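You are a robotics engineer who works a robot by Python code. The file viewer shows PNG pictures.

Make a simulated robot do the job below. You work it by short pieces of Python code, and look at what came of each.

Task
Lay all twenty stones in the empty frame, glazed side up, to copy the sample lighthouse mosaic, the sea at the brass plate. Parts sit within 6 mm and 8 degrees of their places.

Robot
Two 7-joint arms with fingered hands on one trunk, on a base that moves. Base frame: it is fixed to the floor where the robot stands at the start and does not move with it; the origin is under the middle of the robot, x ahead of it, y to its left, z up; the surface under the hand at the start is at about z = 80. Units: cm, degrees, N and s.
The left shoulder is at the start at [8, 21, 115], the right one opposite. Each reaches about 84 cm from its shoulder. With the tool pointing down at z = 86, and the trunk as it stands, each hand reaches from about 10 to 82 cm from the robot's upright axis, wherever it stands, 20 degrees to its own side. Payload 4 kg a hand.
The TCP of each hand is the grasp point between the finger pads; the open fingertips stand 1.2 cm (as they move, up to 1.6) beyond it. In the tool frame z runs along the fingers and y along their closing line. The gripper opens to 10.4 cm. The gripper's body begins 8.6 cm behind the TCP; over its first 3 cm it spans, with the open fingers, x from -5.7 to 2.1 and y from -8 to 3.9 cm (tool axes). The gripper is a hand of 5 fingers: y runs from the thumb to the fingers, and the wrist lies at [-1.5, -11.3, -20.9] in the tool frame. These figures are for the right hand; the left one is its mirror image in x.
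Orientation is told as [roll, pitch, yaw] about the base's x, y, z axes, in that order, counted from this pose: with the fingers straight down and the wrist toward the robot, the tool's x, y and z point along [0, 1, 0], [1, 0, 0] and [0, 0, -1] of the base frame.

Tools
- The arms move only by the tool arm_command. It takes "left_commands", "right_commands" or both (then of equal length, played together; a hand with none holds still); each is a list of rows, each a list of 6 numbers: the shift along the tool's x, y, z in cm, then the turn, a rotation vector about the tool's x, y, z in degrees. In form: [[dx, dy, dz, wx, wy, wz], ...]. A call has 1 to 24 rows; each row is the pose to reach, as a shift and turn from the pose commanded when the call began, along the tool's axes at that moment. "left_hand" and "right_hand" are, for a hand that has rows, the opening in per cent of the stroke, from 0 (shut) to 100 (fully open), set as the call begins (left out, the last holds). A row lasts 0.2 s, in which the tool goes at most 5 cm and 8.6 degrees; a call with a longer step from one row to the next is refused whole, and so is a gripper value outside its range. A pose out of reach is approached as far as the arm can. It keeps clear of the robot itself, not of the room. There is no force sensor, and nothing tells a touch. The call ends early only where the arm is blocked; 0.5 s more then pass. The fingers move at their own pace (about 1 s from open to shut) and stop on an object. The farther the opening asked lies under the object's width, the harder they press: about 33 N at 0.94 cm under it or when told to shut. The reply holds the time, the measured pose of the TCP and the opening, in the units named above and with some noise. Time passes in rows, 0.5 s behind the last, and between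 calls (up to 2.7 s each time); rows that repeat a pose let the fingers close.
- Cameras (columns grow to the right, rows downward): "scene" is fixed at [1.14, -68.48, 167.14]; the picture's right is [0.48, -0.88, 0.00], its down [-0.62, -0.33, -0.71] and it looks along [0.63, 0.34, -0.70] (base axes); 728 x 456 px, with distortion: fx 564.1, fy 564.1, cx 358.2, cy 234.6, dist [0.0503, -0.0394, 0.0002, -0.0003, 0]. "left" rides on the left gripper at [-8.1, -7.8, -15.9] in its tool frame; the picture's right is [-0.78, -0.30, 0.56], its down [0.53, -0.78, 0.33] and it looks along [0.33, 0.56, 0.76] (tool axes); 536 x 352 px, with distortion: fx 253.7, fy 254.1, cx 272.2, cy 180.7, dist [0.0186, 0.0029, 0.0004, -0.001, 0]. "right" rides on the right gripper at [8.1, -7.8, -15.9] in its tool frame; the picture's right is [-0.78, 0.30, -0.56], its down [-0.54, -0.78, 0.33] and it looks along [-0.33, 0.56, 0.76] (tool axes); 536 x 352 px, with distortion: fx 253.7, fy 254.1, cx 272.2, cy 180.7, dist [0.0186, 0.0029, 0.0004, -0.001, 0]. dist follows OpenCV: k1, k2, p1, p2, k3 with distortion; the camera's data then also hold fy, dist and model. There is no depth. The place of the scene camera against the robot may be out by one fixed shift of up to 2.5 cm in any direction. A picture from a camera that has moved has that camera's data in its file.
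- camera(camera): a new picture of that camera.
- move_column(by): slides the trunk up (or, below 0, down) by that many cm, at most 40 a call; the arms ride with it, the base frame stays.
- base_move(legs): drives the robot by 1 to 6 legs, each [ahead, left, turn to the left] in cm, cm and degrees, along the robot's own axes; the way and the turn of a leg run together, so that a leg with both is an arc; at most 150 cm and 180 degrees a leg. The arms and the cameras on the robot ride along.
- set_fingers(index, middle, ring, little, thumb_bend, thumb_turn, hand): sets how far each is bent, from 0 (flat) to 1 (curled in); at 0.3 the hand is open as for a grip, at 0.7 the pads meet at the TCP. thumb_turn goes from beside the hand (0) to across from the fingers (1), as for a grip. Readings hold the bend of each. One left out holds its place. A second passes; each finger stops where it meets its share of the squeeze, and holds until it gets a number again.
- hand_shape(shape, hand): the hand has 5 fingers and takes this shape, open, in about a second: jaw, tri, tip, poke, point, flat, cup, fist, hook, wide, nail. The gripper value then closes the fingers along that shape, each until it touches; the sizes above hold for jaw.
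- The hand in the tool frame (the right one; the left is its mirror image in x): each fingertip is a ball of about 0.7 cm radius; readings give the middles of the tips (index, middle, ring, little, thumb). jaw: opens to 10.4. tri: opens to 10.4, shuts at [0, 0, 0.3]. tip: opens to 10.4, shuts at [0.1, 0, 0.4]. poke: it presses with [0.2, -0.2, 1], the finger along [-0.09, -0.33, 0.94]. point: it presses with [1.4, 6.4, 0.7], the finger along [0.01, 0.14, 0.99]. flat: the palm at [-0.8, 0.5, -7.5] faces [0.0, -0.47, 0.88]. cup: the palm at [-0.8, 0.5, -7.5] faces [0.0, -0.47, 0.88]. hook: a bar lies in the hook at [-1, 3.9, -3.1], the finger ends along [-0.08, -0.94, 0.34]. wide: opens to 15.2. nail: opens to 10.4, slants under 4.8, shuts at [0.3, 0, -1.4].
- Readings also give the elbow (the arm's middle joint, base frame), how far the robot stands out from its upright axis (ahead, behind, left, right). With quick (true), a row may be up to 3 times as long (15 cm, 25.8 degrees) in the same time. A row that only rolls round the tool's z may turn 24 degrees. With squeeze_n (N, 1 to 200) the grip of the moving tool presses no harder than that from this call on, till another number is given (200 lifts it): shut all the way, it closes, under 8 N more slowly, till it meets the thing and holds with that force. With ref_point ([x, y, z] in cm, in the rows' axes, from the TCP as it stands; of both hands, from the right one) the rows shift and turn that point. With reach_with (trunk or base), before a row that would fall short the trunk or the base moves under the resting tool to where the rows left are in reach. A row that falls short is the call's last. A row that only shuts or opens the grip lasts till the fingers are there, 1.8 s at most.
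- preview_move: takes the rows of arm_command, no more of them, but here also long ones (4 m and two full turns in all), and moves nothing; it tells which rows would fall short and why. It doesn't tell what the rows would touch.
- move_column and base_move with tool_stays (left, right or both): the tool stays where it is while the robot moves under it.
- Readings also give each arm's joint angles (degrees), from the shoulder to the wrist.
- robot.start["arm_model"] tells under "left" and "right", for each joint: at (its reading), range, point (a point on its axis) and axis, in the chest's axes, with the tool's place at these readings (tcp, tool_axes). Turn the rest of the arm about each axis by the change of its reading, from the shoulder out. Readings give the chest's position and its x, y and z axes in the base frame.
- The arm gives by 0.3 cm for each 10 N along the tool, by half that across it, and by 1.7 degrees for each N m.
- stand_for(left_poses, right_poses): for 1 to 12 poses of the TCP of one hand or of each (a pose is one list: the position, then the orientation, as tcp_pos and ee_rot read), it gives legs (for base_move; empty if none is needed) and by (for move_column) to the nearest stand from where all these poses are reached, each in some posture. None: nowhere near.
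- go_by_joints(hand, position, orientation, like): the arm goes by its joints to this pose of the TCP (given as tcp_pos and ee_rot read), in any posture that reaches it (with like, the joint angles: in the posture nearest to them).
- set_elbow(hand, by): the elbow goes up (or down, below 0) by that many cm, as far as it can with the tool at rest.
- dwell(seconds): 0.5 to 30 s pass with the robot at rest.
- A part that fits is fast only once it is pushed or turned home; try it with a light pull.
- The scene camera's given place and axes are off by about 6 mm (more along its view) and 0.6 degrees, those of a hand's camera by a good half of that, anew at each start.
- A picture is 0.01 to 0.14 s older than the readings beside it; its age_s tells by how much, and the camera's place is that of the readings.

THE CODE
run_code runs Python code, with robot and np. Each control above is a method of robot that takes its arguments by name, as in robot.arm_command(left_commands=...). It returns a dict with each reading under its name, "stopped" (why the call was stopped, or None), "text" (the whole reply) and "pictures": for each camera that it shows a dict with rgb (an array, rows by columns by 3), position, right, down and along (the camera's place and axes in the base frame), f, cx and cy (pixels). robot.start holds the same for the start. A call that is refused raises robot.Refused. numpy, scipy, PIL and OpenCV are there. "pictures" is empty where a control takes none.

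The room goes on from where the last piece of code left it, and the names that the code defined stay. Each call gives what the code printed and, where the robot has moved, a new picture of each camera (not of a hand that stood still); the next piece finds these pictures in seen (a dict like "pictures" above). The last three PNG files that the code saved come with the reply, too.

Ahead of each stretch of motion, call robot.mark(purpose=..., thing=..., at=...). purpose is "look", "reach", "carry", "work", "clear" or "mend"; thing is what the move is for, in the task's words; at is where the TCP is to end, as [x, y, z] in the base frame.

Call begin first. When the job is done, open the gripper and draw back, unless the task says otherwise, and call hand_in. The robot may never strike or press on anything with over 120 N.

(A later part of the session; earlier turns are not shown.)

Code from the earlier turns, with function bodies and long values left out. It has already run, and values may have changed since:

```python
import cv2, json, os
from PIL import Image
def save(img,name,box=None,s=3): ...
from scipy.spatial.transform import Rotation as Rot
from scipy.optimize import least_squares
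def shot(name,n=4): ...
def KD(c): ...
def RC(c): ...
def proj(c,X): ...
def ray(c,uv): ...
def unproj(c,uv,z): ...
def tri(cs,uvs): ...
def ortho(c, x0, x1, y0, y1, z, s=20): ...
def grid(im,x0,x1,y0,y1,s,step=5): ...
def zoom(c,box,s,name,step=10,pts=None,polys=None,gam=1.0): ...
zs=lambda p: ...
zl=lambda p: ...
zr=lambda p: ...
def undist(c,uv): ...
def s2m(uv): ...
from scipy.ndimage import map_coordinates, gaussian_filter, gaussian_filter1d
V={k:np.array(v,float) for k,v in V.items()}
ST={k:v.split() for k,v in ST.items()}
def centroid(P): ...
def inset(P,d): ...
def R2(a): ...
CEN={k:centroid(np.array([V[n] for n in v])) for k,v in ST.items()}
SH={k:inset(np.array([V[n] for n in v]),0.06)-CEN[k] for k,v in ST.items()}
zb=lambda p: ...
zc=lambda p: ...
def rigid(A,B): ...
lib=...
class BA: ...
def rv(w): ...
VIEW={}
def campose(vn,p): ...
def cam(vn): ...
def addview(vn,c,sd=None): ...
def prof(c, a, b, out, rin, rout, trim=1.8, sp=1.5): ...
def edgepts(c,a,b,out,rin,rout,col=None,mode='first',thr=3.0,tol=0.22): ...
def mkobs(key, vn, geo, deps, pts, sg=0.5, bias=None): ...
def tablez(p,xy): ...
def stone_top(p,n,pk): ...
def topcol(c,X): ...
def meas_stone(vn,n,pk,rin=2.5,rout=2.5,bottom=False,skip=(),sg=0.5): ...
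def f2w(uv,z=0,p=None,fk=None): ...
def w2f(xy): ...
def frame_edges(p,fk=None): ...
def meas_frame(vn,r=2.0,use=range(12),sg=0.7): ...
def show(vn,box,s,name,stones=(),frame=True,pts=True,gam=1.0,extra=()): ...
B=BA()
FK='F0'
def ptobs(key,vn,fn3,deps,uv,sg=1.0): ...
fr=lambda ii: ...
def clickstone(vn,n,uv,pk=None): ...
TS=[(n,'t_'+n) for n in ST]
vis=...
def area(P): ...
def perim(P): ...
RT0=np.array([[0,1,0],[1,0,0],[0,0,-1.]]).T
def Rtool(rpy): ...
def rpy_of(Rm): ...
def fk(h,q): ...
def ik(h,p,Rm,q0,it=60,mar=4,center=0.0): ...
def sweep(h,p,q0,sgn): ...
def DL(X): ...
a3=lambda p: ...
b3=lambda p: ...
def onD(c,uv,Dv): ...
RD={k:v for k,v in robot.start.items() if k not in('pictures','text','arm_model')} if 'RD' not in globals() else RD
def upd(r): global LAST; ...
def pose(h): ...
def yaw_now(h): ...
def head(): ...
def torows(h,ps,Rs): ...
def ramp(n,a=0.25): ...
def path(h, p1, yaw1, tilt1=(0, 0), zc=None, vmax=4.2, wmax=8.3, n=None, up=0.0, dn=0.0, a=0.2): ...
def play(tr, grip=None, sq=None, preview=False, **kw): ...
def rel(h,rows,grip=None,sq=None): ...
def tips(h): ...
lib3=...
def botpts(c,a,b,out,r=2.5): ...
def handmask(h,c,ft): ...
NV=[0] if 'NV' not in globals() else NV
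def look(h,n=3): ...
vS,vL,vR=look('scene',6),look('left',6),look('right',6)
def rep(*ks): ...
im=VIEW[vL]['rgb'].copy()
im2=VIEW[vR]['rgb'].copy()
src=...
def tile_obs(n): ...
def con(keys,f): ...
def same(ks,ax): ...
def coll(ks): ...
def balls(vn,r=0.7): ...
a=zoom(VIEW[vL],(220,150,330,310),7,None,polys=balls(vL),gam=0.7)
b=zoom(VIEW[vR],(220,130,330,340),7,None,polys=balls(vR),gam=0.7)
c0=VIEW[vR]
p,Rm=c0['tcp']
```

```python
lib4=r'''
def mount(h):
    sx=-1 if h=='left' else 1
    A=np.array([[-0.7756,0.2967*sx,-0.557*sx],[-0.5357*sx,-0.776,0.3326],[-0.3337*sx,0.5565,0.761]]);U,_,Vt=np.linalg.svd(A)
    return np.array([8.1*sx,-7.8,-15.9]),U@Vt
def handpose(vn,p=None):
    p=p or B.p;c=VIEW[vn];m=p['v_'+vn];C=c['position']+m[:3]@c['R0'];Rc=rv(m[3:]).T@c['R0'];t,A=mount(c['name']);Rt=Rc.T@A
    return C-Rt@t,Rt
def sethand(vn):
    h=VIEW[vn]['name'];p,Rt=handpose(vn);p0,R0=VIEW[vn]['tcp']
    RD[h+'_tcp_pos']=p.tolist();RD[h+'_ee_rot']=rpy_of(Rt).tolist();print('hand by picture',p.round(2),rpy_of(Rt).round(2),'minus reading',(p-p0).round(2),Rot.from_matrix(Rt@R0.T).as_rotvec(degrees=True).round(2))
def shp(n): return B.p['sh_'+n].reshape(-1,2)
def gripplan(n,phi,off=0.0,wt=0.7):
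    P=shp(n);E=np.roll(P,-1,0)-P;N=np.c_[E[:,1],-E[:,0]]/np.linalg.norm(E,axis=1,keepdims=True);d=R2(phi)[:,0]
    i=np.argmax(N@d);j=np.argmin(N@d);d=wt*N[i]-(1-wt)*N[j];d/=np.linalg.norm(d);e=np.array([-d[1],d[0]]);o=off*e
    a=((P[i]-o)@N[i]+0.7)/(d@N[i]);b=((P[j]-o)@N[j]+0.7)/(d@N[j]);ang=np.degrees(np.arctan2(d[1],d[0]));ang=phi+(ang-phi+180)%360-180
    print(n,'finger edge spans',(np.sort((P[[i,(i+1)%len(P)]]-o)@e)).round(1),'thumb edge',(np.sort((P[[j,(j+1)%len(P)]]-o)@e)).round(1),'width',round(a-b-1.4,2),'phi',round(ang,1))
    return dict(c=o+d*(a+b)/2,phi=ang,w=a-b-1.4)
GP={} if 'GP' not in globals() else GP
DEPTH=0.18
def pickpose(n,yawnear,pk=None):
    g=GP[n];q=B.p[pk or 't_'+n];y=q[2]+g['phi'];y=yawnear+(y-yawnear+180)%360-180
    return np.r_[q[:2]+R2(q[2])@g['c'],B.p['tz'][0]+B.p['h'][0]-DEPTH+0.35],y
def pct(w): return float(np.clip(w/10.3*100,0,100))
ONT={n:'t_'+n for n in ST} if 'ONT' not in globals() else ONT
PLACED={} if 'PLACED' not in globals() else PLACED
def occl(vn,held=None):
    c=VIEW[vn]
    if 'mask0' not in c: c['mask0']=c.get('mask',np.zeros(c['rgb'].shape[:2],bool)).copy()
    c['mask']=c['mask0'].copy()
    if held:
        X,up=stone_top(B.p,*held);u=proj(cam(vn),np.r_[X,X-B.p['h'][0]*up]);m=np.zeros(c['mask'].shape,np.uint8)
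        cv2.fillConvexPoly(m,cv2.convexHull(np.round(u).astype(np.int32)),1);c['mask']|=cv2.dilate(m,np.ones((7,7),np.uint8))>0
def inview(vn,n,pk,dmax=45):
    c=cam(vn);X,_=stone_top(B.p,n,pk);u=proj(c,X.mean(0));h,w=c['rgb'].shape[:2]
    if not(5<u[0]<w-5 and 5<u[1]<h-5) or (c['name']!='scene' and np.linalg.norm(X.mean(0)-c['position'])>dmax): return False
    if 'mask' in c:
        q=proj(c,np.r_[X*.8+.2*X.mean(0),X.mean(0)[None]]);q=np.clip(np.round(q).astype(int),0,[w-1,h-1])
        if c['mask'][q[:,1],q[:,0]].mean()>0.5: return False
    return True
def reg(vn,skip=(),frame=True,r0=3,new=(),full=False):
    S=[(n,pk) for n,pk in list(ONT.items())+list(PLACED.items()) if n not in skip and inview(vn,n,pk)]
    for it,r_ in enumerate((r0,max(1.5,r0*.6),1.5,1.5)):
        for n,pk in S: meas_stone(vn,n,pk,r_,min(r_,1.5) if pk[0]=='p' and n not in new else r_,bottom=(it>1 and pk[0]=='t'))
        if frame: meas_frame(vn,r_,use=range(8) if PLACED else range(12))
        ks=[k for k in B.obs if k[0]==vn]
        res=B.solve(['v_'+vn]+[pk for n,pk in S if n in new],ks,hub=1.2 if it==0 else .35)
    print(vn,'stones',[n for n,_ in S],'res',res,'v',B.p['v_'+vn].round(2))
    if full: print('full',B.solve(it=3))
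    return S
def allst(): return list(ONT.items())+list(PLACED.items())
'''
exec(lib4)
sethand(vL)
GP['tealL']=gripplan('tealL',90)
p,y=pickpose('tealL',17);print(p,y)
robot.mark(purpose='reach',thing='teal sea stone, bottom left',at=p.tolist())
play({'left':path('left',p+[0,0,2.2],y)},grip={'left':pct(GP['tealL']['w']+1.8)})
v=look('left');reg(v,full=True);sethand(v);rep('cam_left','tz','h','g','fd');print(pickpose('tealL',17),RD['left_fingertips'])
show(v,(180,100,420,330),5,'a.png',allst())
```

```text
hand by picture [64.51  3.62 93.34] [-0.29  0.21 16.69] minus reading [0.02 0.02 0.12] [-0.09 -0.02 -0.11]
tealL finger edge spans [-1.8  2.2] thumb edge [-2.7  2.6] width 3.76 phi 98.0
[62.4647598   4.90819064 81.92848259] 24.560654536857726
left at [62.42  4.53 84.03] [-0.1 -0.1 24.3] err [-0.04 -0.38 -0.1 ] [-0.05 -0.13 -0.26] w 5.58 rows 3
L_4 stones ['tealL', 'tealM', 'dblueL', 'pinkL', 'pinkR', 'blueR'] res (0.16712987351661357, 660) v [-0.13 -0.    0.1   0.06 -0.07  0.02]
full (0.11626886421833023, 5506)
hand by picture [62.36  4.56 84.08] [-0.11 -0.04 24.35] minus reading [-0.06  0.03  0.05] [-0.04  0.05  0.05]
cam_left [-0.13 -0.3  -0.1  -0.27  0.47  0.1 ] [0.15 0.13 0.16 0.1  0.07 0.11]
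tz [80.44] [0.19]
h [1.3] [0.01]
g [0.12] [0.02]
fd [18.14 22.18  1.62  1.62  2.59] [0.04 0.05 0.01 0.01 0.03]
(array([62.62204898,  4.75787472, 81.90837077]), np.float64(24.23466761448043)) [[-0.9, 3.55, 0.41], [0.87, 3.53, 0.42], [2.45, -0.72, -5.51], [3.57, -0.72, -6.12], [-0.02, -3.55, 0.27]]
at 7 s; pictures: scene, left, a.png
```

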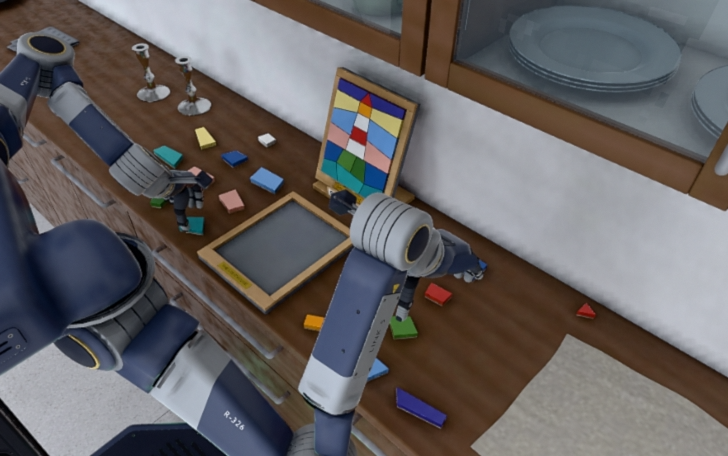

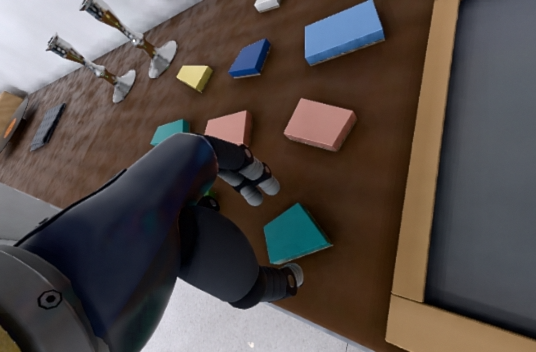

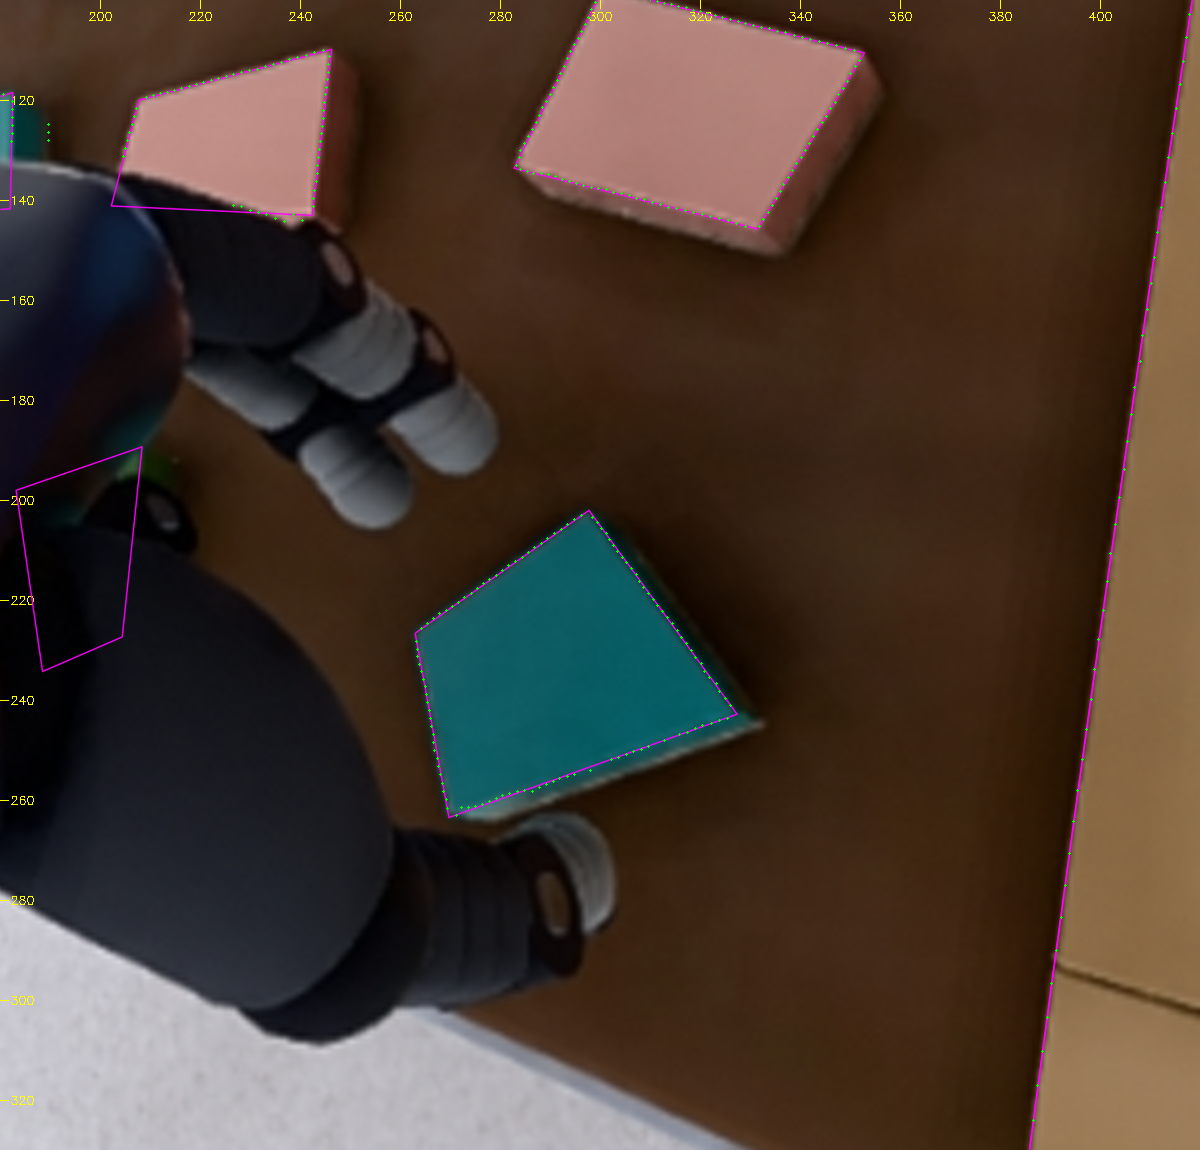

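```python
p,y=pickpose('tealL',24)
play({'left':path('left',p,y,n=3)})
v0=look('left');reg(v0);sethand(v0)
r=rel('left',[[0]*6],grip=0,sq=8);print(r['t'],r['left_fingertips'],r['left_grip_width'],r['left_tcp_pos'],r['left_ee_rot'])
v=look('left');reg(v,skip=['tealL'])
B.add('h_tealL_1',np.r_[B.p['t_tealL'],B.p['tz'][0]+B.p['h'][0],0,0],[1,1,10,.3,3,3])
for r_ in(4,2,1.5):
    meas_stone(v,'tealL','h_tealL_1',r_,r_);B.solve(['h_tealL_1'],hub=1 if r_>3 else .35)
rep('t_tealL','h_tealL_1');print(tips('left').round(2))
show(v,(200,140,360,310),7,'a.png',[('tealL','h_tealL_1')])
```

```text
left at [62.79  5.12 81.81] [ 0.   0.  24.3] err [ 0.17  0.36 -0.1 ] [0.   0.   0.07] w 5.58 rows 3
L_5 stones ['tealL', 'tealM', 'dblueL', 'pinkL', 'pinkR', 'blueR'] res (0.1325786560112681, 644) v [-0.03  0.05 -0.03  0.06  0.05  0.12]
hand by picture [62.75  4.96 81.97] [-7.000e-02  2.000e-02  2.428e+01] minus reading [-0.04 -0.16  0.16] [-0.07 -0.01 -0.02]
9.1 [[-0.98, 2.11, 0.35], [0.81, 2.03, 0.43], [2.6, -0.71, -5.72], [3.58, -0.86, -6.4], [-0.03, -2.8, 0.29]] 3.19 [62.78, 5.1, 81.86] [0.0, 0.0, 24.3]
L_6 stones ['tealM', 'dblueL', 'pinkL', 'pinkR', 'blueR'] res (0.11767856457844415, 551) v [-0.04  0.03  0.03  0.08  0.02  0.07]
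t_tealL [ 62.54   4.72 -73.72] 
h_tealL_1 [ 62.62   4.81 -74.27  81.6    0.56   0.12] [0.04 0.1  0.28 0.19 1.37 1.4 ]
[[65.11  5.08 81.51]
 [64.3   6.67 81.43]
 [61.06  7.18 87.58]
 [60.52  8.01 88.26]
 [60.24  3.92 81.57]]
at 9 s; pictures: scene, left, a.png
```

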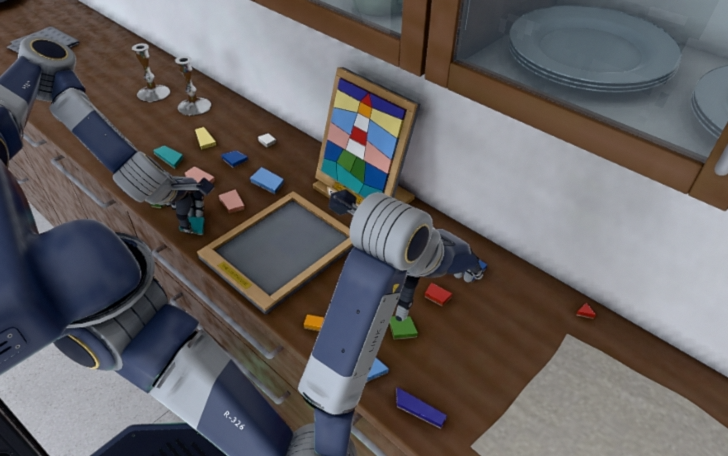

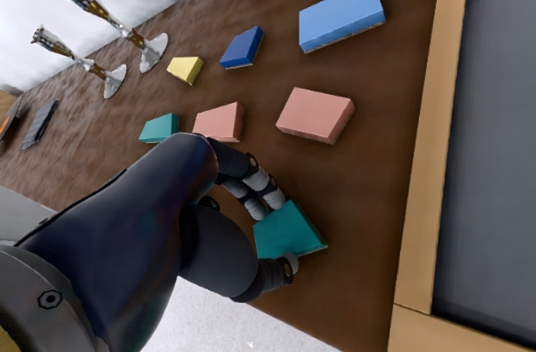

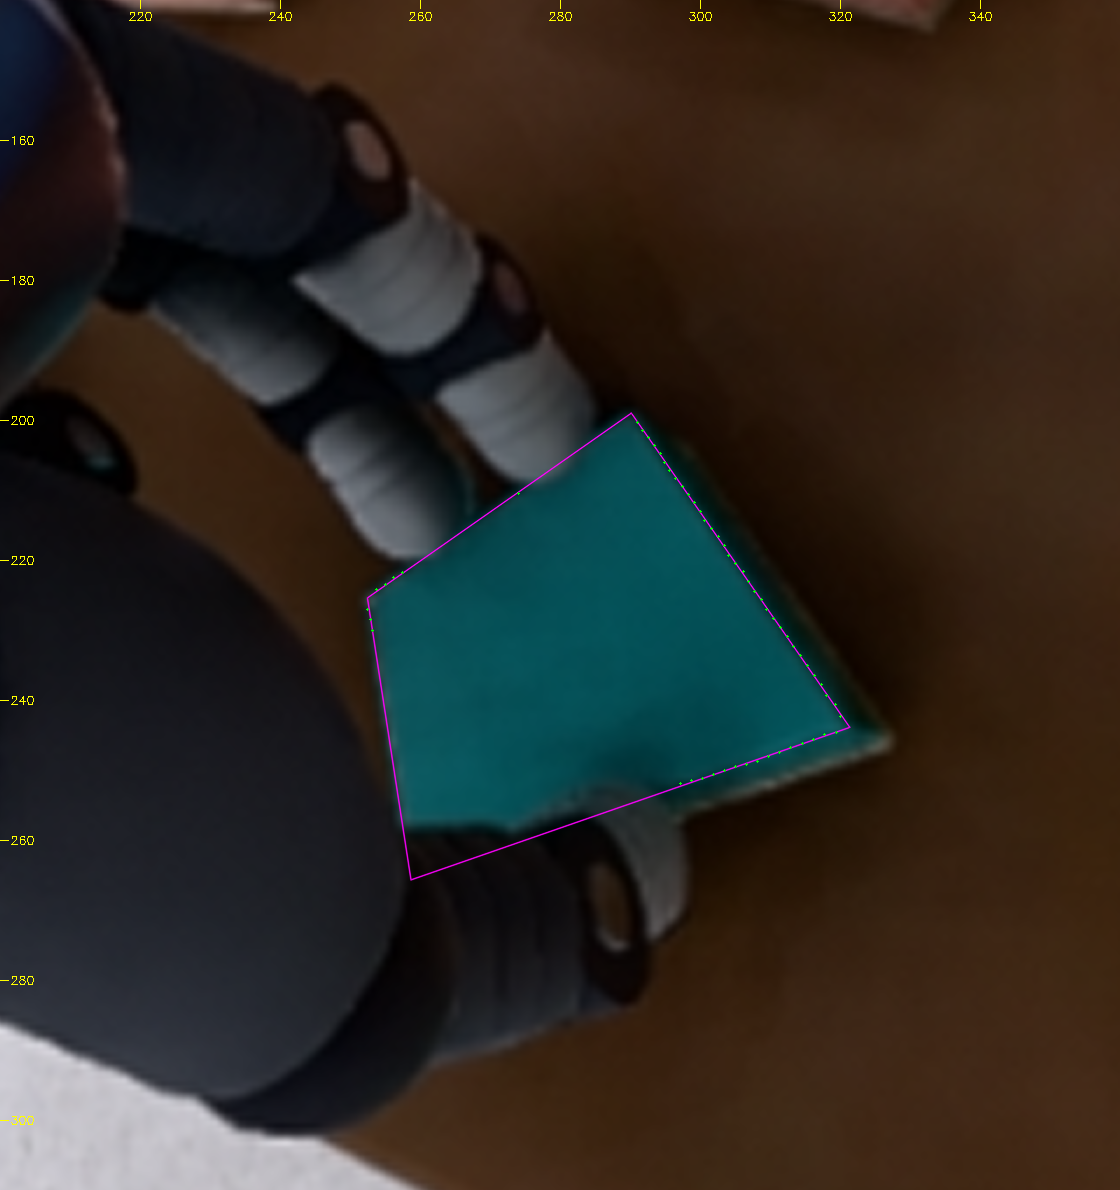

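```python
src=lib3[lib3.index('def handmask'):lib3.index('NV=')].replace("(212,195),(224,205),(250,225),(264,255),(262,285)","(212,195),(222,208),(238,220),(251,240),(259,265),(260,285)").replace("((t,mid,.78,1.0),(mid,base,1.0,1.2))","((t,mid,.66,0.85),(mid,base,.85,1.1))").replace("Rm[2])+1.5","Rm[2])+0.5").replace("(335,198),(305,215),(287,240),(280,270)","(332,195),(322,208),(306,220),(293,240),(285,265),(284,285)")
exec(src)
lib5=r'''
def stone_top(p,n,pk):
    q=p[pk];P=p['sh_'+n].reshape(-1,2)
    if len(q)==3:
        z=(p['tz'][0] if pk.startswith('t') else p['fz'][0])+p['h'][0]
        return np.c_[P@R2(q[2]).T+q[:2],np.full(len(P),z)],np.array([0,0,1.])
    Rm=rv([q[4],q[5],0]);X=np.c_[P@R2(q[2]).T,np.zeros(len(P))]@Rm.T+[q[0],q[1],q[3]];up=Rm[:,2]
    if pk.startswith('g_'):
        t,Rt=handpose(pk[2:],p);RH=Rt@RT0.T;X=X@RH.T+t;up=RH@up
    return X,up
def gmat(q): return np.array([q[0],q[1],q[3]]),rv([q[4],q[5],0])@rv([0,0,q[2]])
def gvec(t,Rm):
    up=Rm[:,2];w=np.degrees(np.cross([0,0,1.],up));Rz=rv(w).T@Rm
    return np.array([t[0],t[1],np.degrees(np.arctan2(Rz[1,0],Rz[0,0])),t[2],w[0],w[1]])
def w2g(vn,q):
    t,Rt=handpose(vn);RH=Rt@RT0.T;a,A=gmat(q);return gvec(RH.T@(a-t),RH.T@A)
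def g2w(vn,q=None):
    t,Rt=handpose(vn);RH=Rt@RT0.T;a,A=gmat(B.p['g_'+vn] if q is None else q);return gvec(RH@a+t,RH@A)
HELD={} if 'HELD' not in globals() else HELD
def fitheld(vn,n,g0,sd,rs=(4,2.5,1.5,1.5)):
    pk='g_'+vn;B.add(pk,g0,sd);occl(vn)
    for r_ in rs:
        k=meas_stone(vn,n,pk,r_,r_,bottom=r_<2);res=B.solve([pk],[(vn,n,pk)],hub=1.2 if r_>2 else .35)
    s=B.sd[pk].copy();q=B.p[pk].copy();o=B.obs.pop((vn,n,pk));HOBS[(vn,n,pk)]=o
    print('held',n,q.round(2),'change',(q-g0).round(2),'sd',s.round(2),res);HELD[VIEW[vn]['name']]=(n,q,vn);return q
HOBS={} if 'HOBS' not in globals() else HOBS
def grabbed(h,n,pk=None):
    v=look(h);pk=pk or ONT[n];ONT.pop(n,None);reg(v);q=B.p[pk]
    fitheld(v,n,w2g(v,np.r_[q,B.p['tz'][0]+B.p['h'][0],0,0]),[.6,.6,8,.02,.2,.2],rs=(6,4,2.5,1.5,1.5));sethand(v);return v
def heldlook(h,loose=False,r0=3):
    n,q,_=HELD[h];v=look(h);fitheld(v,n,q,[.15,.15,2,.03,.7,.7] if not loose else [.5,.5,8,.3,5,5]);occl(v,(n,'g_'+v));reg(v,r0=r0);sethand(v);return v
def mpose(pk):
    q=B.p[pk] if isinstance(pk,str) else pk
    return np.r_[w2f(q[:2]),(q[2]-B.p[FK][2]+180)%360-180]
def mpoly(n,m): return shp(n)@R2(m[2]).T+m[:2]
def contacts(n):
    # (edge i of n, other, edge j of other, t0,t1 along edge i)
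    P=np.array([B.p['V_'+k] for k in ST[n]]);out=[]
    W_=np.array([B.p['V_'+k] for k in('BL','BR','TR','TL')])
    for i in range(len(P)):
        a,b=P[i],P[(i+1)%len(P)];L=np.linalg.norm(b-a);e=(b-a)/L;nn=np.array([e[1],-e[0]])
        for m in list(ST)+['rim']:
            if m==n:continue
            Q=W_ if m=='rim' else np.array([B.p['V_'+k] for k in ST[m]])
            for j in range(len(Q)):
                c,d=Q[j],Q[(j+1)%len(Q)]
                if abs((c-a)@nn)>0.15 or abs((d-a)@nn)>0.15:continue
                if m!='rim' and (d-c)@e>0:continue
                t=np.clip(np.sort([(c-a)@e/L,(d-a)@e/L]),0,1)
                if (t[1]-t[0])*L>0.3:out.append((i,m,j,t[0],t[1],nn))
    return out
def gaps(n,m,lay=None):
    lay=lay if lay is not None else {k:mpose(pk) for k,pk in PLACED.items()}
    P=mpoly(n,m);out=[];wi,hi=B.p['fd'][:2];I=np.array([[-wi,-hi],[wi,-hi],[wi,hi],[-wi,hi]])/2+[9,11]
    for i,o,j,t0,t1,nn in CT[n]:
        if o!='rim' and o not in lay:continue
        Q=I if o=='rim' else mpoly(o,lay[o]);c,d=Q[j],Q[(j+1)%len(Q)];e=(d-c)/np.linalg.norm(d-c);no=np.array([e[1],-e[0]])*(-1 if o=='rim' else 1)
        a,b=P[i],P[(i+1)%len(P)];side='BT'[int(nn[1]>0)] if abs(nn[1])>0.75 else 'LR'[int(nn[0]>0)]
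        out.append((side,o,(a+t0*(b-a)-c)@no,(a+t1*(b-a)-c)@no))
    return out
def pg(n,m): print(n,'off',(m-np.r_[CEN[n],0]).round(2),' '.join('%s:%s(%.2f,%.2f)'%g for g in gaps(n,m)))
def target(n,gb=0.07,gs=0.08):
    def f(m):
        G=gaps(n,m);sides={g[0] for g in G};r=list((m-np.r_[CEN[n],0])*[.03,.03,.01])
        for s,o,a,b in G:
            both=('L' in sides and 'R' in sides) if s in'LR' else ('B' in sides and 'T' in sides)
            for x in(a,b): r.append((x-0.25)*0.7 if both else (x-(gs if s in'LR' else gb))*(1 if x>(gs if s in'LR' else gb) else 3));r.append(min(0,x-0.06)*3)
        return r
    m=least_squares(f,np.r_[CEN[n],0]).x;pg(n,m);return m
def placepose(h,m,lift):
    # hand pose that puts the held stone level at mosaic pose m, its underside 'lift' over the floor
    n,q,_=HELD[h];a,A=gmat(q);Rw=rv([0,0,m[2]+B.p[FK][2]]);RH=Rw@A.T
    t=f2w(m[:2],B.p['fz'][0]+B.p['h'][0]+lift)-RH@a;e=Rot.from_matrix(RH).as_euler('xyz',degrees=True);return t,e
def near(y,ref): return ref+(y-ref+180)%360-180
def where(v):
    n=HELD[VIEW[v]['name']][0];q=g2w(v);m=mpose(q);pg(n,m);print('  underside over floor %.2f tilt %.1f %.1f'%(q[3]-B.p['h'][0]-B.p['fz'][0],q[4],q[5]),'tips over stones',(tips(VIEW[v]['name'])[[0,1,4],2]-0.7-B.p['fz'][0]-B.p['h'][0]).round(2));return m
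def showh(v,name='a.png',box=None,s=5,gam=0.8):
    h=VIEW[v]['name'];S=allst()
    if h in HELD and HELD[h][2]==v:
        S=S+[(HELD[h][0],'g_'+v)];k=(v,HELD[h][0],'g_'+v);B.obs[k]=HOBS[k]
    else:k=None
    show(v,box or ((200,120,440,330) if h=='left' else (100,120,340,330)),s,name,S,gam=gam)
    if k:del B.obs[k]
'''
exec(lib5)
src=lib[lib.index('def meas_stone'):lib.index('def f2w')].replace("edgepts(c,a-h*up,b-h*up,o,1.5,1.5,None,'near') if(bottom and w>3.5","botpts(c,a-h*up,b-h*up,o) if(bottom and w>6").replace("if len(B.p[pk])==3 else [])","if len(B.p[pk])==3 else (['v_'+pk[2:]] if pk[:2]=='g_' and pk[2:]!=vn else []))")
exec(src)
CT={n:contacts(n) for n in ST}
for k in [k for k in B.obs if k[-1]=='h_tealL_1']:del B.obs[k]
for vn in('L_2','L_4','L_5','L_6'):
    c=VIEW[vn];t,A=mount('left');Rt=c['R0'].T@A;print(vn,(c['position']-Rt@t).round(2),c['tcp'][0],handpose(vn)[0].round(2))
v=grabbed('left','tealL');print(VIEW[v]['position'],VIEW['L_6']['position'])
m=target('tealL');print(placepose('left',m,0.3));showh(v)
```

```text
L_2 [64.53  3.57 93.22] [64.49  3.6  93.22] [64.48  3.51 93.34]
L_4 [62.34  4.51 84.07] [62.42  4.53 84.03] [62.36  4.56 84.08]
L_5 [62.78  4.96 81.95] [62.79  5.12 81.81] [62.75  4.96 81.97]
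L_6 [62.77  4.94 82.  ] [62.78  5.1  81.86] [62.77  4.99 81.99]
L_7 stones ['tealM', 'dblueL', 'pinkL', 'pinkR', 'blueR'] res (0.12053870501909202, 551) v [-0.04  0.03  0.03  0.07  0.02  0.07]
held tealL [-2.700e-01 -1.600e-01 -9.851e+01 -2.600e-01  3.000e-02  3.000e-02] change [ 0.06 -0.01 -0.48 -0.01 -0.06  0.02] sd [0.01 0.01 0.24 0.02 0.18 0.19] (0.14592054701352167, 78)
hand by picture [62.77  4.99 81.99] [-9.00e-02 -2.00e-02  2.43e+01] minus reading [-0.01 -0.11  0.13] [-0.08 -0.05  0.  ]
[59.   -5.64 97.91] [59.   -5.64 97.91]
tealL off [-0.04 -0.01 -0.01] B:rim(0.07,0.07) L:rim(0.08,0.08)
(array([59.53190024, -7.03624698, 83.54952199]), array([-0.0346384 , -0.03367705, -5.98510361]))
at 9 s; pictures: a.png
```

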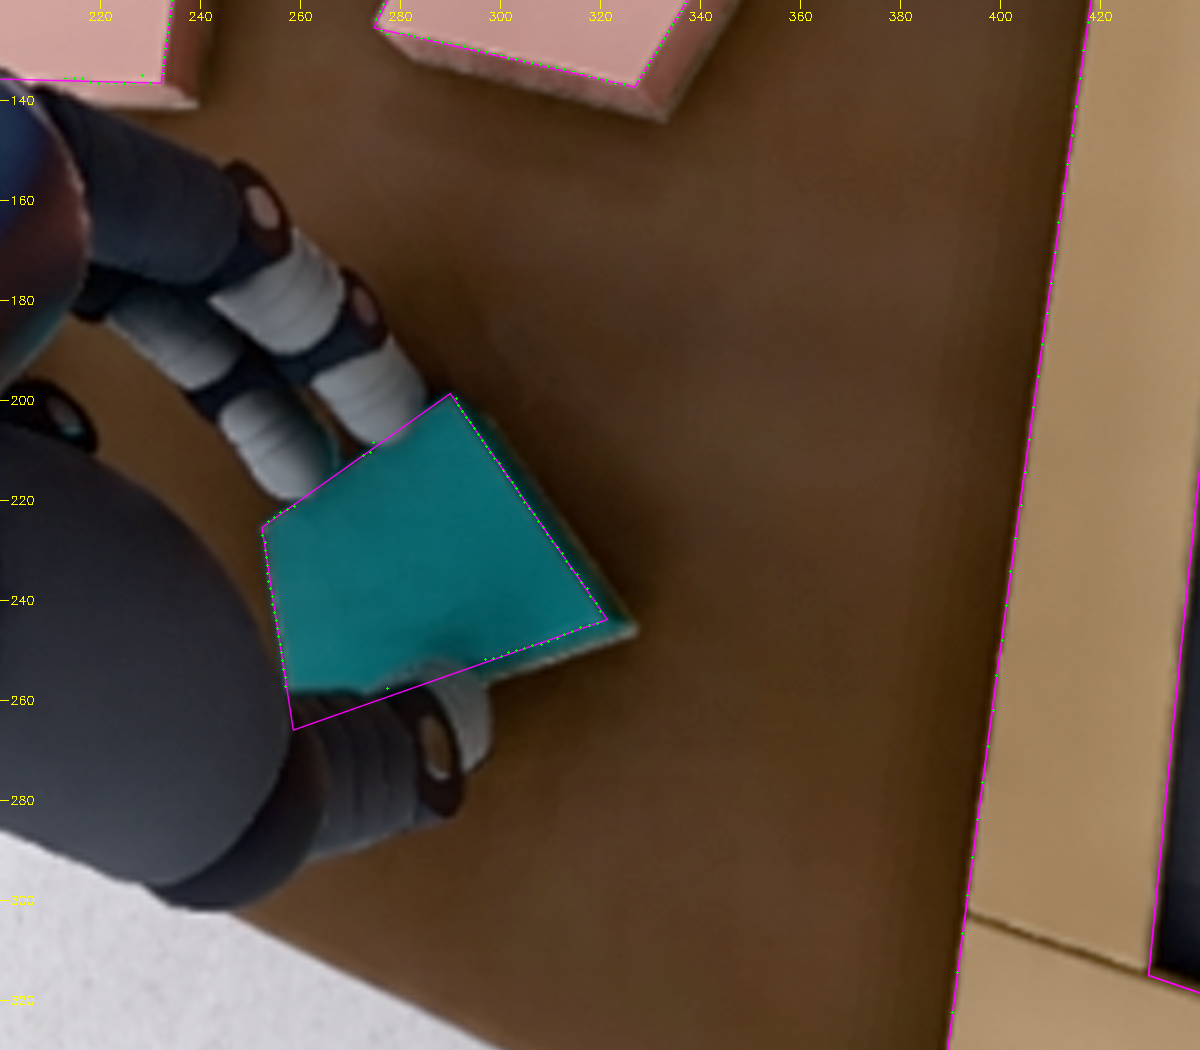

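```python
np.set_printoptions(suppress=True,linewidth=160)
def carry(h,m,yawnear,off=(0.2,0.2),lift=2.0,zc=87.0,other=None,thing='stone',grip=None):
    p,e=placepose(h,m+np.r_[off,0],lift);y=near(e[2],yawnear)
    robot.mark(purpose='carry',thing=thing,at=placepose(h,m,0.5)[0].round(2).tolist())
    tr={h:path(h,p,y,e[:2],zc=zc,up=1.2,dn=0.8,vmax=3.6,a=0.25)}
    if other:tr.update(other)
    play(tr,grip=grip)
carry('left',m,-6,zc=86,thing='teal sea stone, bottom left')
v=heldlook('left');where(v);showh(v,box=(180,60,536,352),s=4)
```

```text
left at [59.45 -7.26 85.25] [ 0.3  0.  -5.9] err [-0.23  0.02  0.  ] [ 0.34 -0.    0.09] w 0.03 rows 6
held tealL [ -0.32   0.15 -98.91  -0.25  -0.03   0.11] change [-0.06  0.31 -0.4   0.   -0.06  0.08] sd [0.02 0.02 0.71 0.03 0.69 0.65] (0.3160895012242709, 31)
L_8 stones ['blueR'] res (0.15202047034258667, 558) v [-0.   -0.02  0.05 -0.02  0.06 -0.03]
hand by picture [59.54 -7.25 85.31] [ 0.23  0.03 -5.96] minus reading [0.09 0.01 0.06] [-0.07  0.04 -0.06]
tealL off [-0.14 -0.05 -0.39] B:rim(0.05,0.01) L:rim(-0.01,-0.02)
  underside over floor 2.07 tilt 0.2 0.1 tips over stones [1.25 1.17 1.38]
at 11 s; pictures: scene, left, a.png
```

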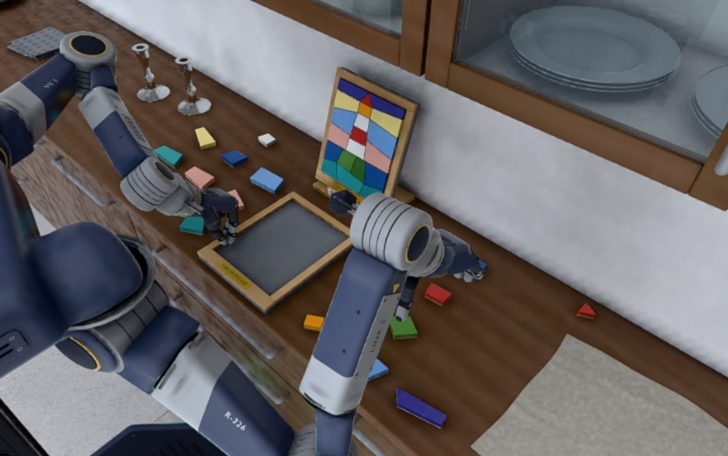

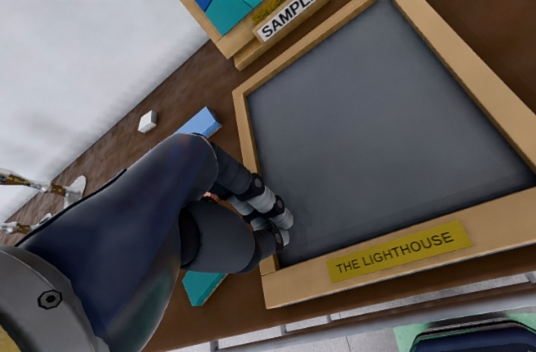

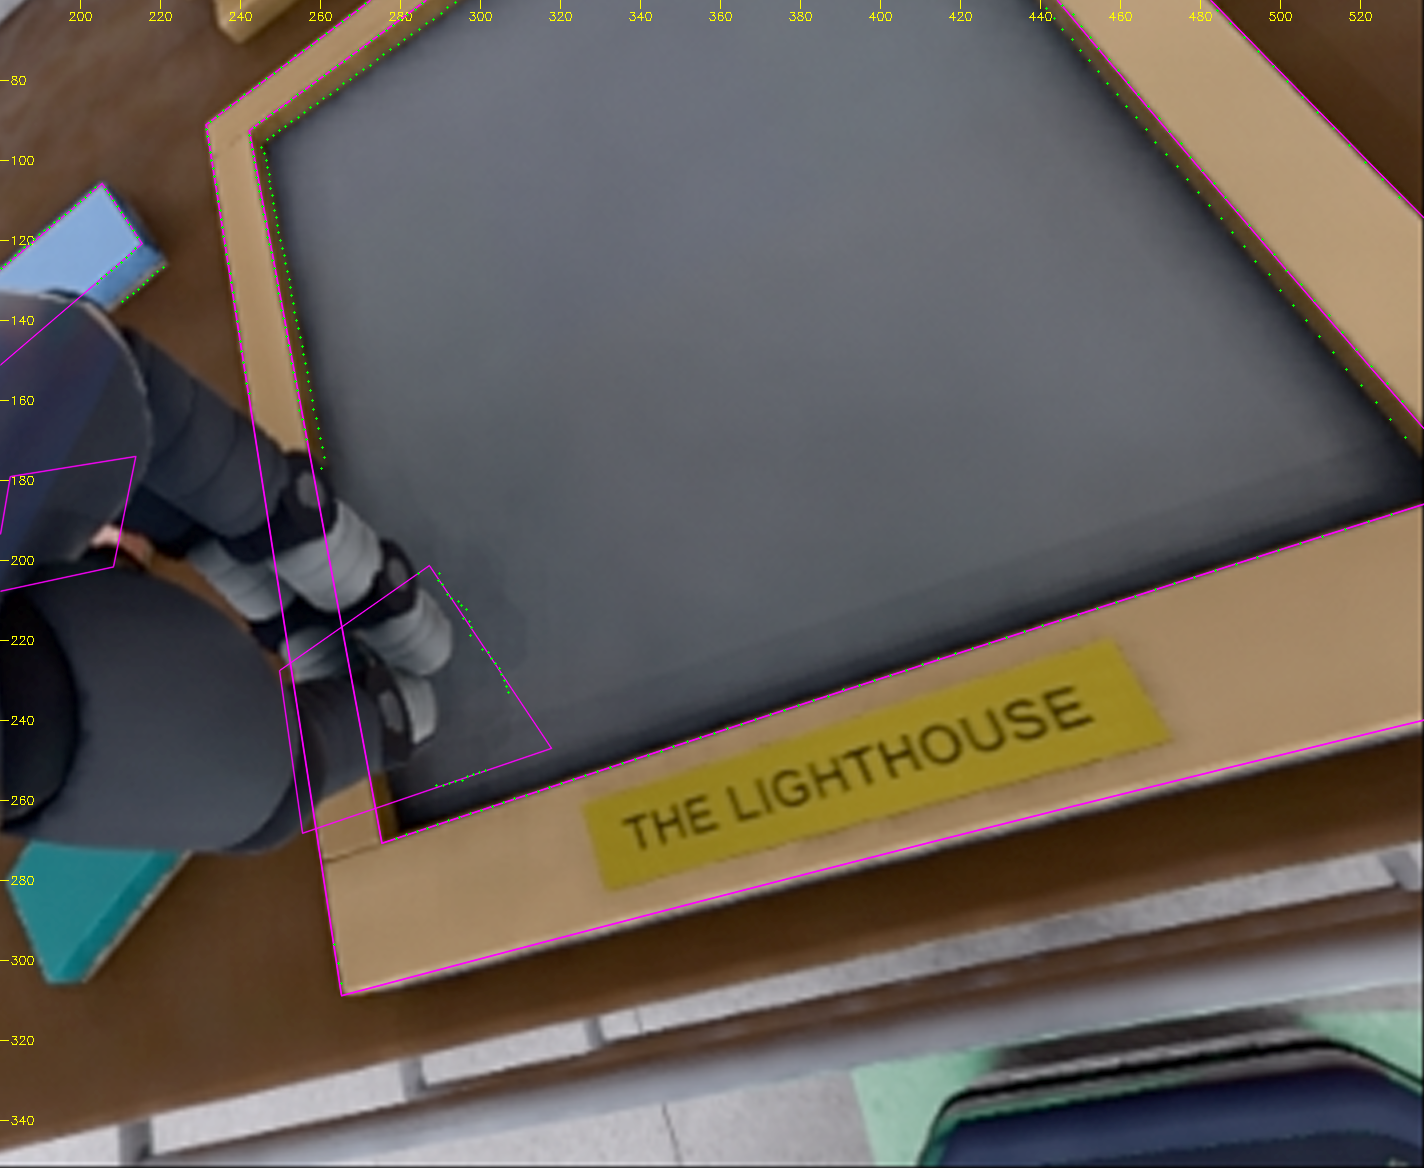

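```python
HELD.pop('left');ONT['tealL']='t_tealL'
def balls(vn,r=0.7,dz=0):
    c0=VIEW[vn];t,A=mount(c0['name']);mm=B.p['cam_'+c0['name']];c=dict(c0);c['position']=t+mm[:3]@A;c['right'],c['down'],c['along']=rv(mm[3:]).T@A;out=[]
    for i in(0,1,4):
        X=c0['ft'][i]+[0,0,dz];d=X-c['position'];d/=np.linalg.norm(d);e1=np.cross(d,[0,0,1.]);e1/=np.linalg.norm(e1);e2=np.cross(d,e1)
        t=np.linspace(0,2*np.pi,40)[:,None];out.append(proj(c,X+r*(np.cos(t)*e1+np.sin(t)*e2)))
    return out
ims=[zoom(VIEW[vn],(235,170,315,300),8,None,polys=balls(vn),gam=0.6) for vn in('L_4','L_7')];Image.fromarray(np.concatenate(ims,1)).save('a.png')
ims=[zoom(VIEW['L_8'],(235,170,315,300),8,None,polys=balls('L_8'),gam=0.6)]
VIEW['L0']['ft']=np.array(robot.start['left_fingertips']);ims.append(zoom(VIEW['L0'],(225,145,305,210),8,None,polys=balls('L0'),gam=0.6));ims[-1]=np.concatenate([ims[-1],zoom(VIEW['L0'],(255,275,335,340),8,None,polys=balls('L0'),gam=0.6)],0)
Image.fromarray(np.concatenate(ims,1)).save('b.png');print(RD['left_fingertips'],mount('left')[1].T@B.p['cam_left'][:3])
vs=look('scene',4);B.add('t_tealL2',B.p['t_tealL'],[2,2,20])
for r_ in(3,1.5):meas_stone(vs,'tealL','t_tealL2',r_,r_);B.solve(['t_tealL2'])
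rep('t_tealL','t_tealL2')
```

```text
[[-0.87, 0.21, 0.37], [0.89, 0.31, 0.45], [2.44, -0.72, -5.56], [3.74, -0.82, -6.19], [-0.03, -0.55, 0.24]] [-0.09476406  0.22068438 -0.24644485]
t_tealL [ 62.54   4.72 -73.72] 
t_tealL2 [ 62.62   4.62 -74.57] [0.04 0.04 1.3 ]
at 11 s; pictures: a.png, b.png
```

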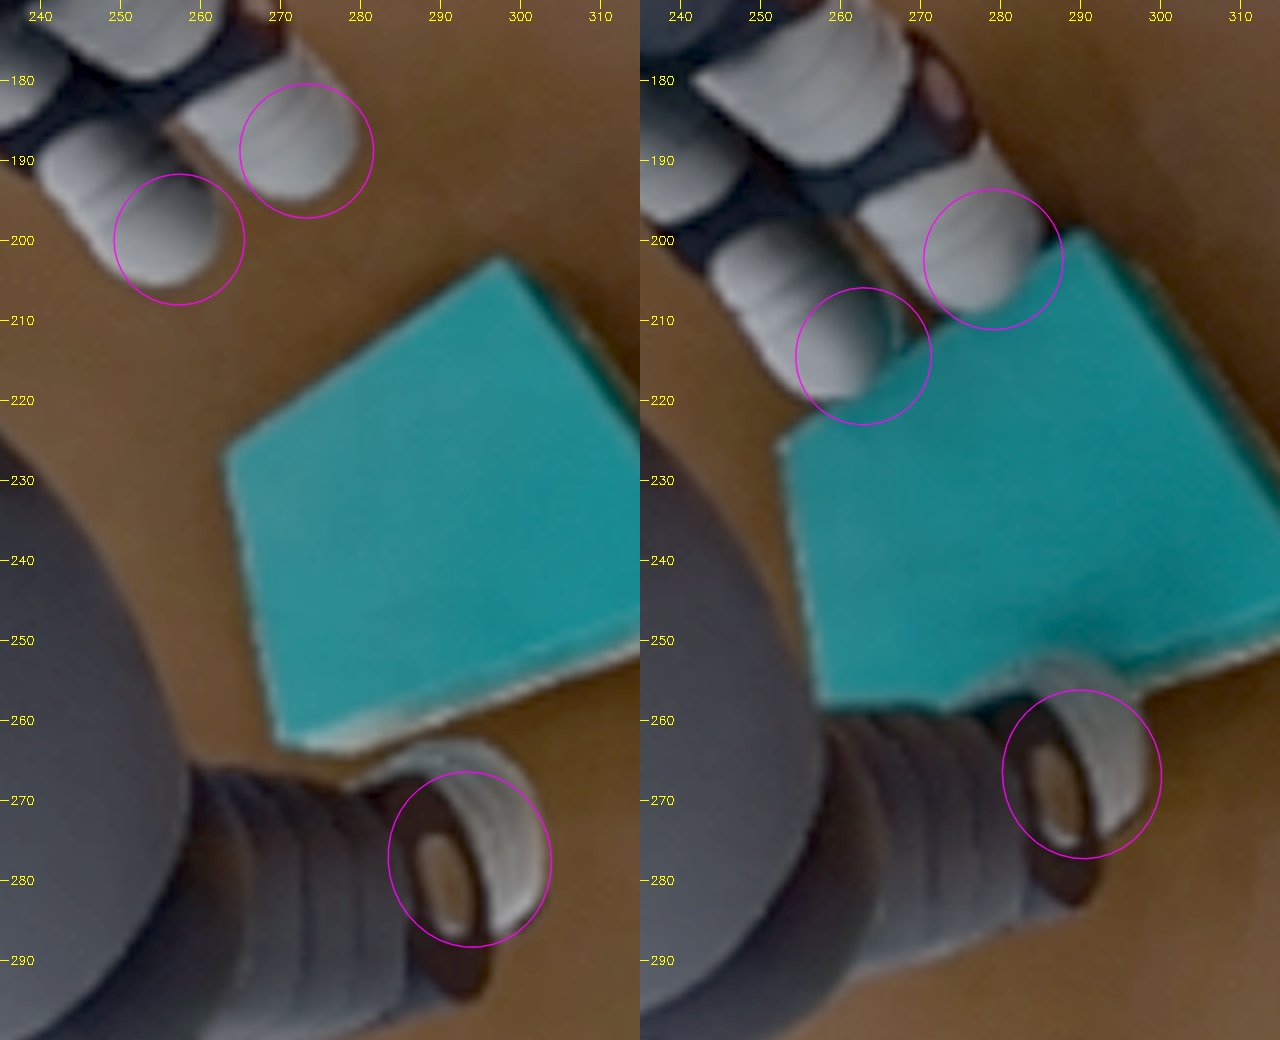

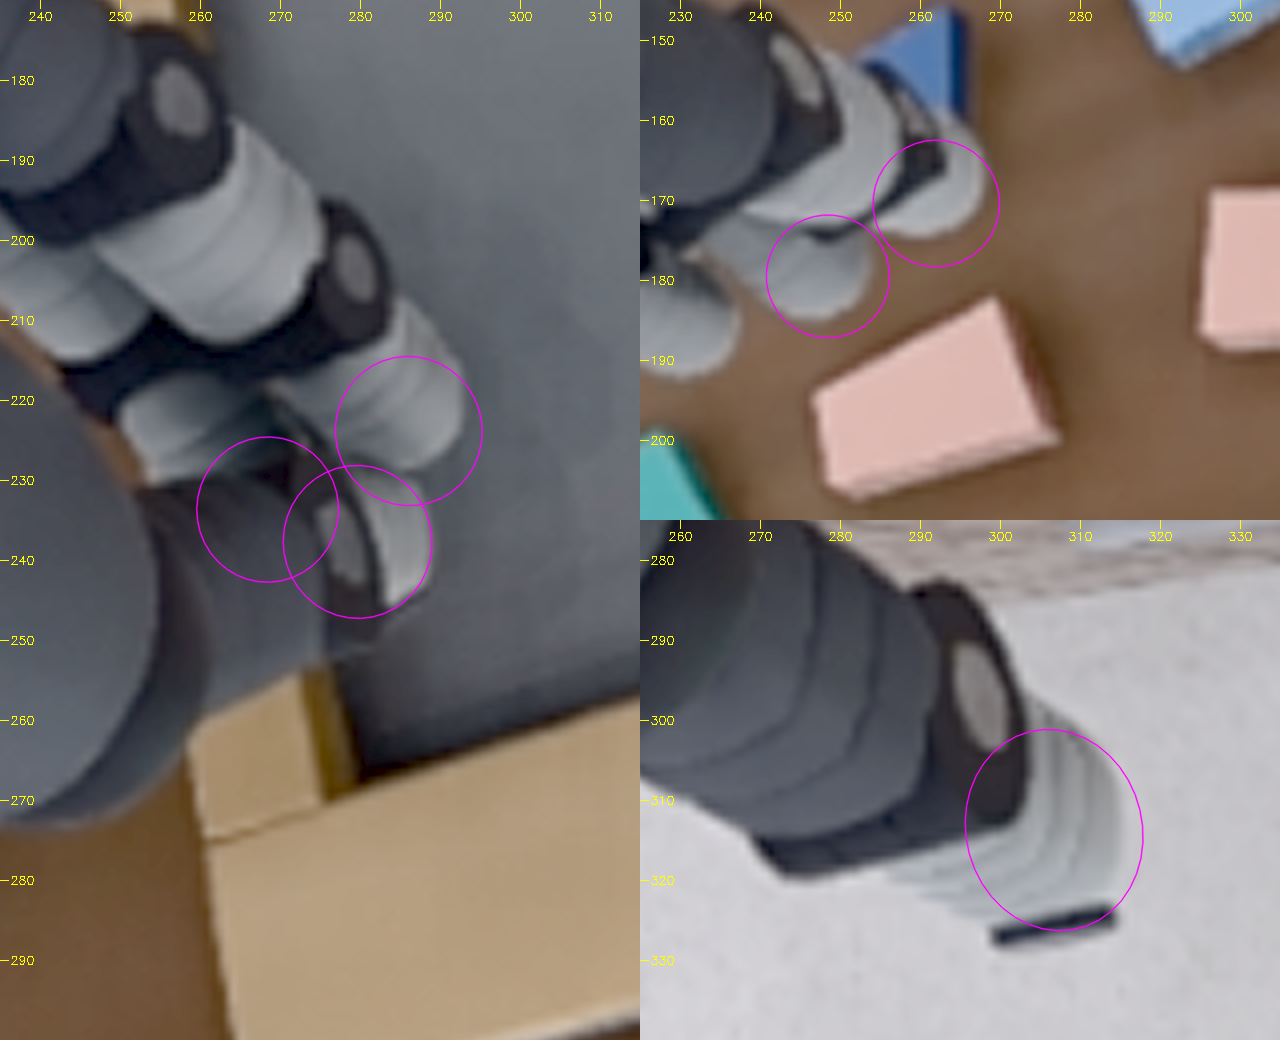

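```python
def tipobs(vn,d,sg=0.6):
    c=VIEW[vn];h=c['name'];t,A=mount(h);X=np.array([c['ft'][i] for i in d]);n=undist(c,list(d.values()))
    def fn(p):
        m=p['cam_'+h];Y=(X-t-m[:3]@A)@(rv(m[3:]).T@A).T;return ((Y[:,:2]/Y[:,2:]-n)*c['f']).ravel()*0.25
    B.obs[(vn,'tips')]=(fn,['cam_'+h],sg*0.25)
tipobs('L_4',{0:(271.5,187.0),1:(254.7,198.0),4:(293,273.5)});tipobs('L0',{0:(260.2,166.7),1:(246.2,177.0)});tipobs('L_2',{0:(271,185.3),1:(253.7,195.6),4:(294.5,276.8)})
tipobs('R_3',{0:(283,162.7),1:(297.7,173.7)},0.5)
for k in list(B.obs):
    if k[0] in('L_6',vs):del B.obs[k]
print(B.solve(it=8));rep('cam_left','cam_right','cam_scene','tz','fz','rz','h','g','fd','F0')
for k in B.obs:
    if k[-1]=='tips':print(k,(B.obs[k][0](B.p)*4).round(1))
print({k:B.p[k].round(2).tolist() for k in B.p if k[:2]=='v_' and 'S' not in k})
```

```text
(0.11701478509114294, 7279)
cam_left [-0.02 -0.07  0.13 -0.28  0.52  0.19] [0.03 0.03 0.07 0.07 0.05 0.07]
cam_right [-0.24  0.35  0.47 -0.06  0.34  0.46] [0.05 0.05 0.09 0.1  0.1  0.09]
cam_scene [ 0.81  0.59  0.84 -0.15 -0.11 -0.36] [0.15 0.11 0.15 0.05 0.07 0.06]
tz [80.12] [0.08]
fz [81.36] [0.08]
rz [82.03] [0.08]
h [1.3] [0.01]
g [0.13] [0.01]
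fd [18.16 22.16  1.59  1.61  2.59] [0.03 0.03 0.01 0.01 0.03]
F0 [  66.41  -15.8  -104.53] [0.05 0.04 0.08]
('L_4', 'tips') [ 0.2 -1.   1.  -0.7 -0.8  1.4]
('L0', 'tips') [ 0.2  0.9  0.6 -0.1]
('L_2', 'tips') [-0.4 -0.6  1.  -0.1 -0.9  1.5]
('R_3', 'tips') [-0.1  0.7 -0.2 -0.8]
{'v_L0': [0.03, 0.01, -0.01, -0.08, 0.06, -0.01], 'v_R0': [0.0, 0.01, 0.02, -0.03, 0.07, 0.05], 'v_L1': [0.0, -0.04, 0.02, 0.06, -0.05, -0.03], 'v_L_2': [-0.0, -0.04, -0.15, -0.04, -0.0, -0.05], 'v_R_3': [0.17, -0.0, -0.11, 0.01, 0.03, 0.01], 'v_L_4': [-0.02, -0.02, 0.03, 0.01, -0.1, -0.03], 'v_L_5': [-0.01, 0.03, -0.03, 0.04, -0.0, 0.09], 'v_L_6': [-0.04, 0.03, 0.03, 0.08, 0.02, 0.07], 'v_L_7': [-0.04, 0.02, 0.03, 0.05, -0.02, 0.04], 'v_L_8': [0.02, -0.02, -0.0, -0.03, 0.09, -0.05]}
at 11 s; pictures: none, as the robot has not moved
```

```python
DEPTH=0.3
B.add('t_tealLb',B.p['t_tealL']+[0.08,0,-0.7],[1,1,10]);ONT['tealL']='t_tealLb'
sethand('L_8');GP['tealL']=gripplan('tealL',90)
p,y=pickpose('tealL',24,'t_tealLb')
robot.mark(purpose='mend',thing='teal sea stone, bottom left',at=p.tolist())
play({'left':path('left',p+[0,0,1.6],y,zc=86,dn=0.8,vmax=3.6,a=0.3)},grip={'left':pct(GP['tealL']['w']+1.8)})
v=look('left');reg(v,new=['tealL']);sethand(v);p,y=pickpose('tealL',24,'t_tealLb');print(p,y)
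play({'left':path('left',p,y,n=2)})
r=rel('left',[[0]*6],grip=0,sq=10);print(r['t'],r['left_fingertips'],r['left_grip_width'],r['left_tcp_pos'],r['left_ee_rot'])
v=grabbed('left','tealL');print(tips('left').round(2));showh(v,box=(220,160,350,300),s=8)
```

```text
hand by picture [59.49 -7.28 85.33] [ 0.2   0.05 -5.95] minus reading [ 0.04 -0.02  0.08] [-0.09  0.06 -0.05]
tealL finger edge spans [-1.8  2.2] thumb edge [-2.7  2.6] width 3.75 phi 98.1
left at [62.55  4.81 82.97] [ 0.1 -0.1 23.6] err [-0.03 -0.01 -0.1 ] [ 0.13 -0.05 -0.03] w 5.41 rows 5
L_10 stones ['tealM', 'dblueL', 'pinkL', 'pinkR', 'blueR', 'tealL'] res (0.12160812111984955, 659) v [-0.09 -0.06  0.03 -0.04  0.05 -0.02]
hand by picture [62.7   4.86 82.98] [-0.09 -0.11 23.64] minus reading [0.15 0.05 0.01] [-0.17 -0.08  0.04]
[62.59601744  4.72100138 81.46655451] 22.15304593481062
left at [62.55  4.83 81.32] [ 0.3  0.2 22. ] err [-0.05  0.11 -0.15] [ 0.2   0.3  -0.15] w 5.41 rows 2
14.7 [[-0.79, 2.32, 0.37], [0.91, 2.28, 0.42], [2.52, -0.74, -5.7], [3.61, -0.86, -6.38], [-0.02, -2.39, 0.39]] 3.36 [62.53, 4.84, 81.35] [0.3, 0.3, 22.0]
L_11 stones ['tealM', 'dblueL', 'pinkL', 'pinkR', 'blueR'] res (0.11868908946229137, 532) v [-0.04 -0.04  0.11 -0.05  0.06 -0.  ]
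held tealL [ -0.17  -0.02 -98.14  -0.02  -0.1   -0.1 ] change [-0.16  0.02 -0.09 -0.   -0.03  0.04] sd [0.01 0.01 0.22 0.02 0.18 0.19] (0.11916406990137983, 74)
hand by picture [62.49  4.73 81.44] [ 0.07  0.14 22.1 ] minus reading [-0.04 -0.11  0.09] [-0.15 -0.23  0.1 ]
[[64.94  4.87 81.06]
 [64.26  6.43 81.01]
 [60.88  6.78 87.14]
 [60.36  7.75 87.82]
 [60.29  3.81 81.05]]
at 15 s; pictures: scene, left, a.png
```

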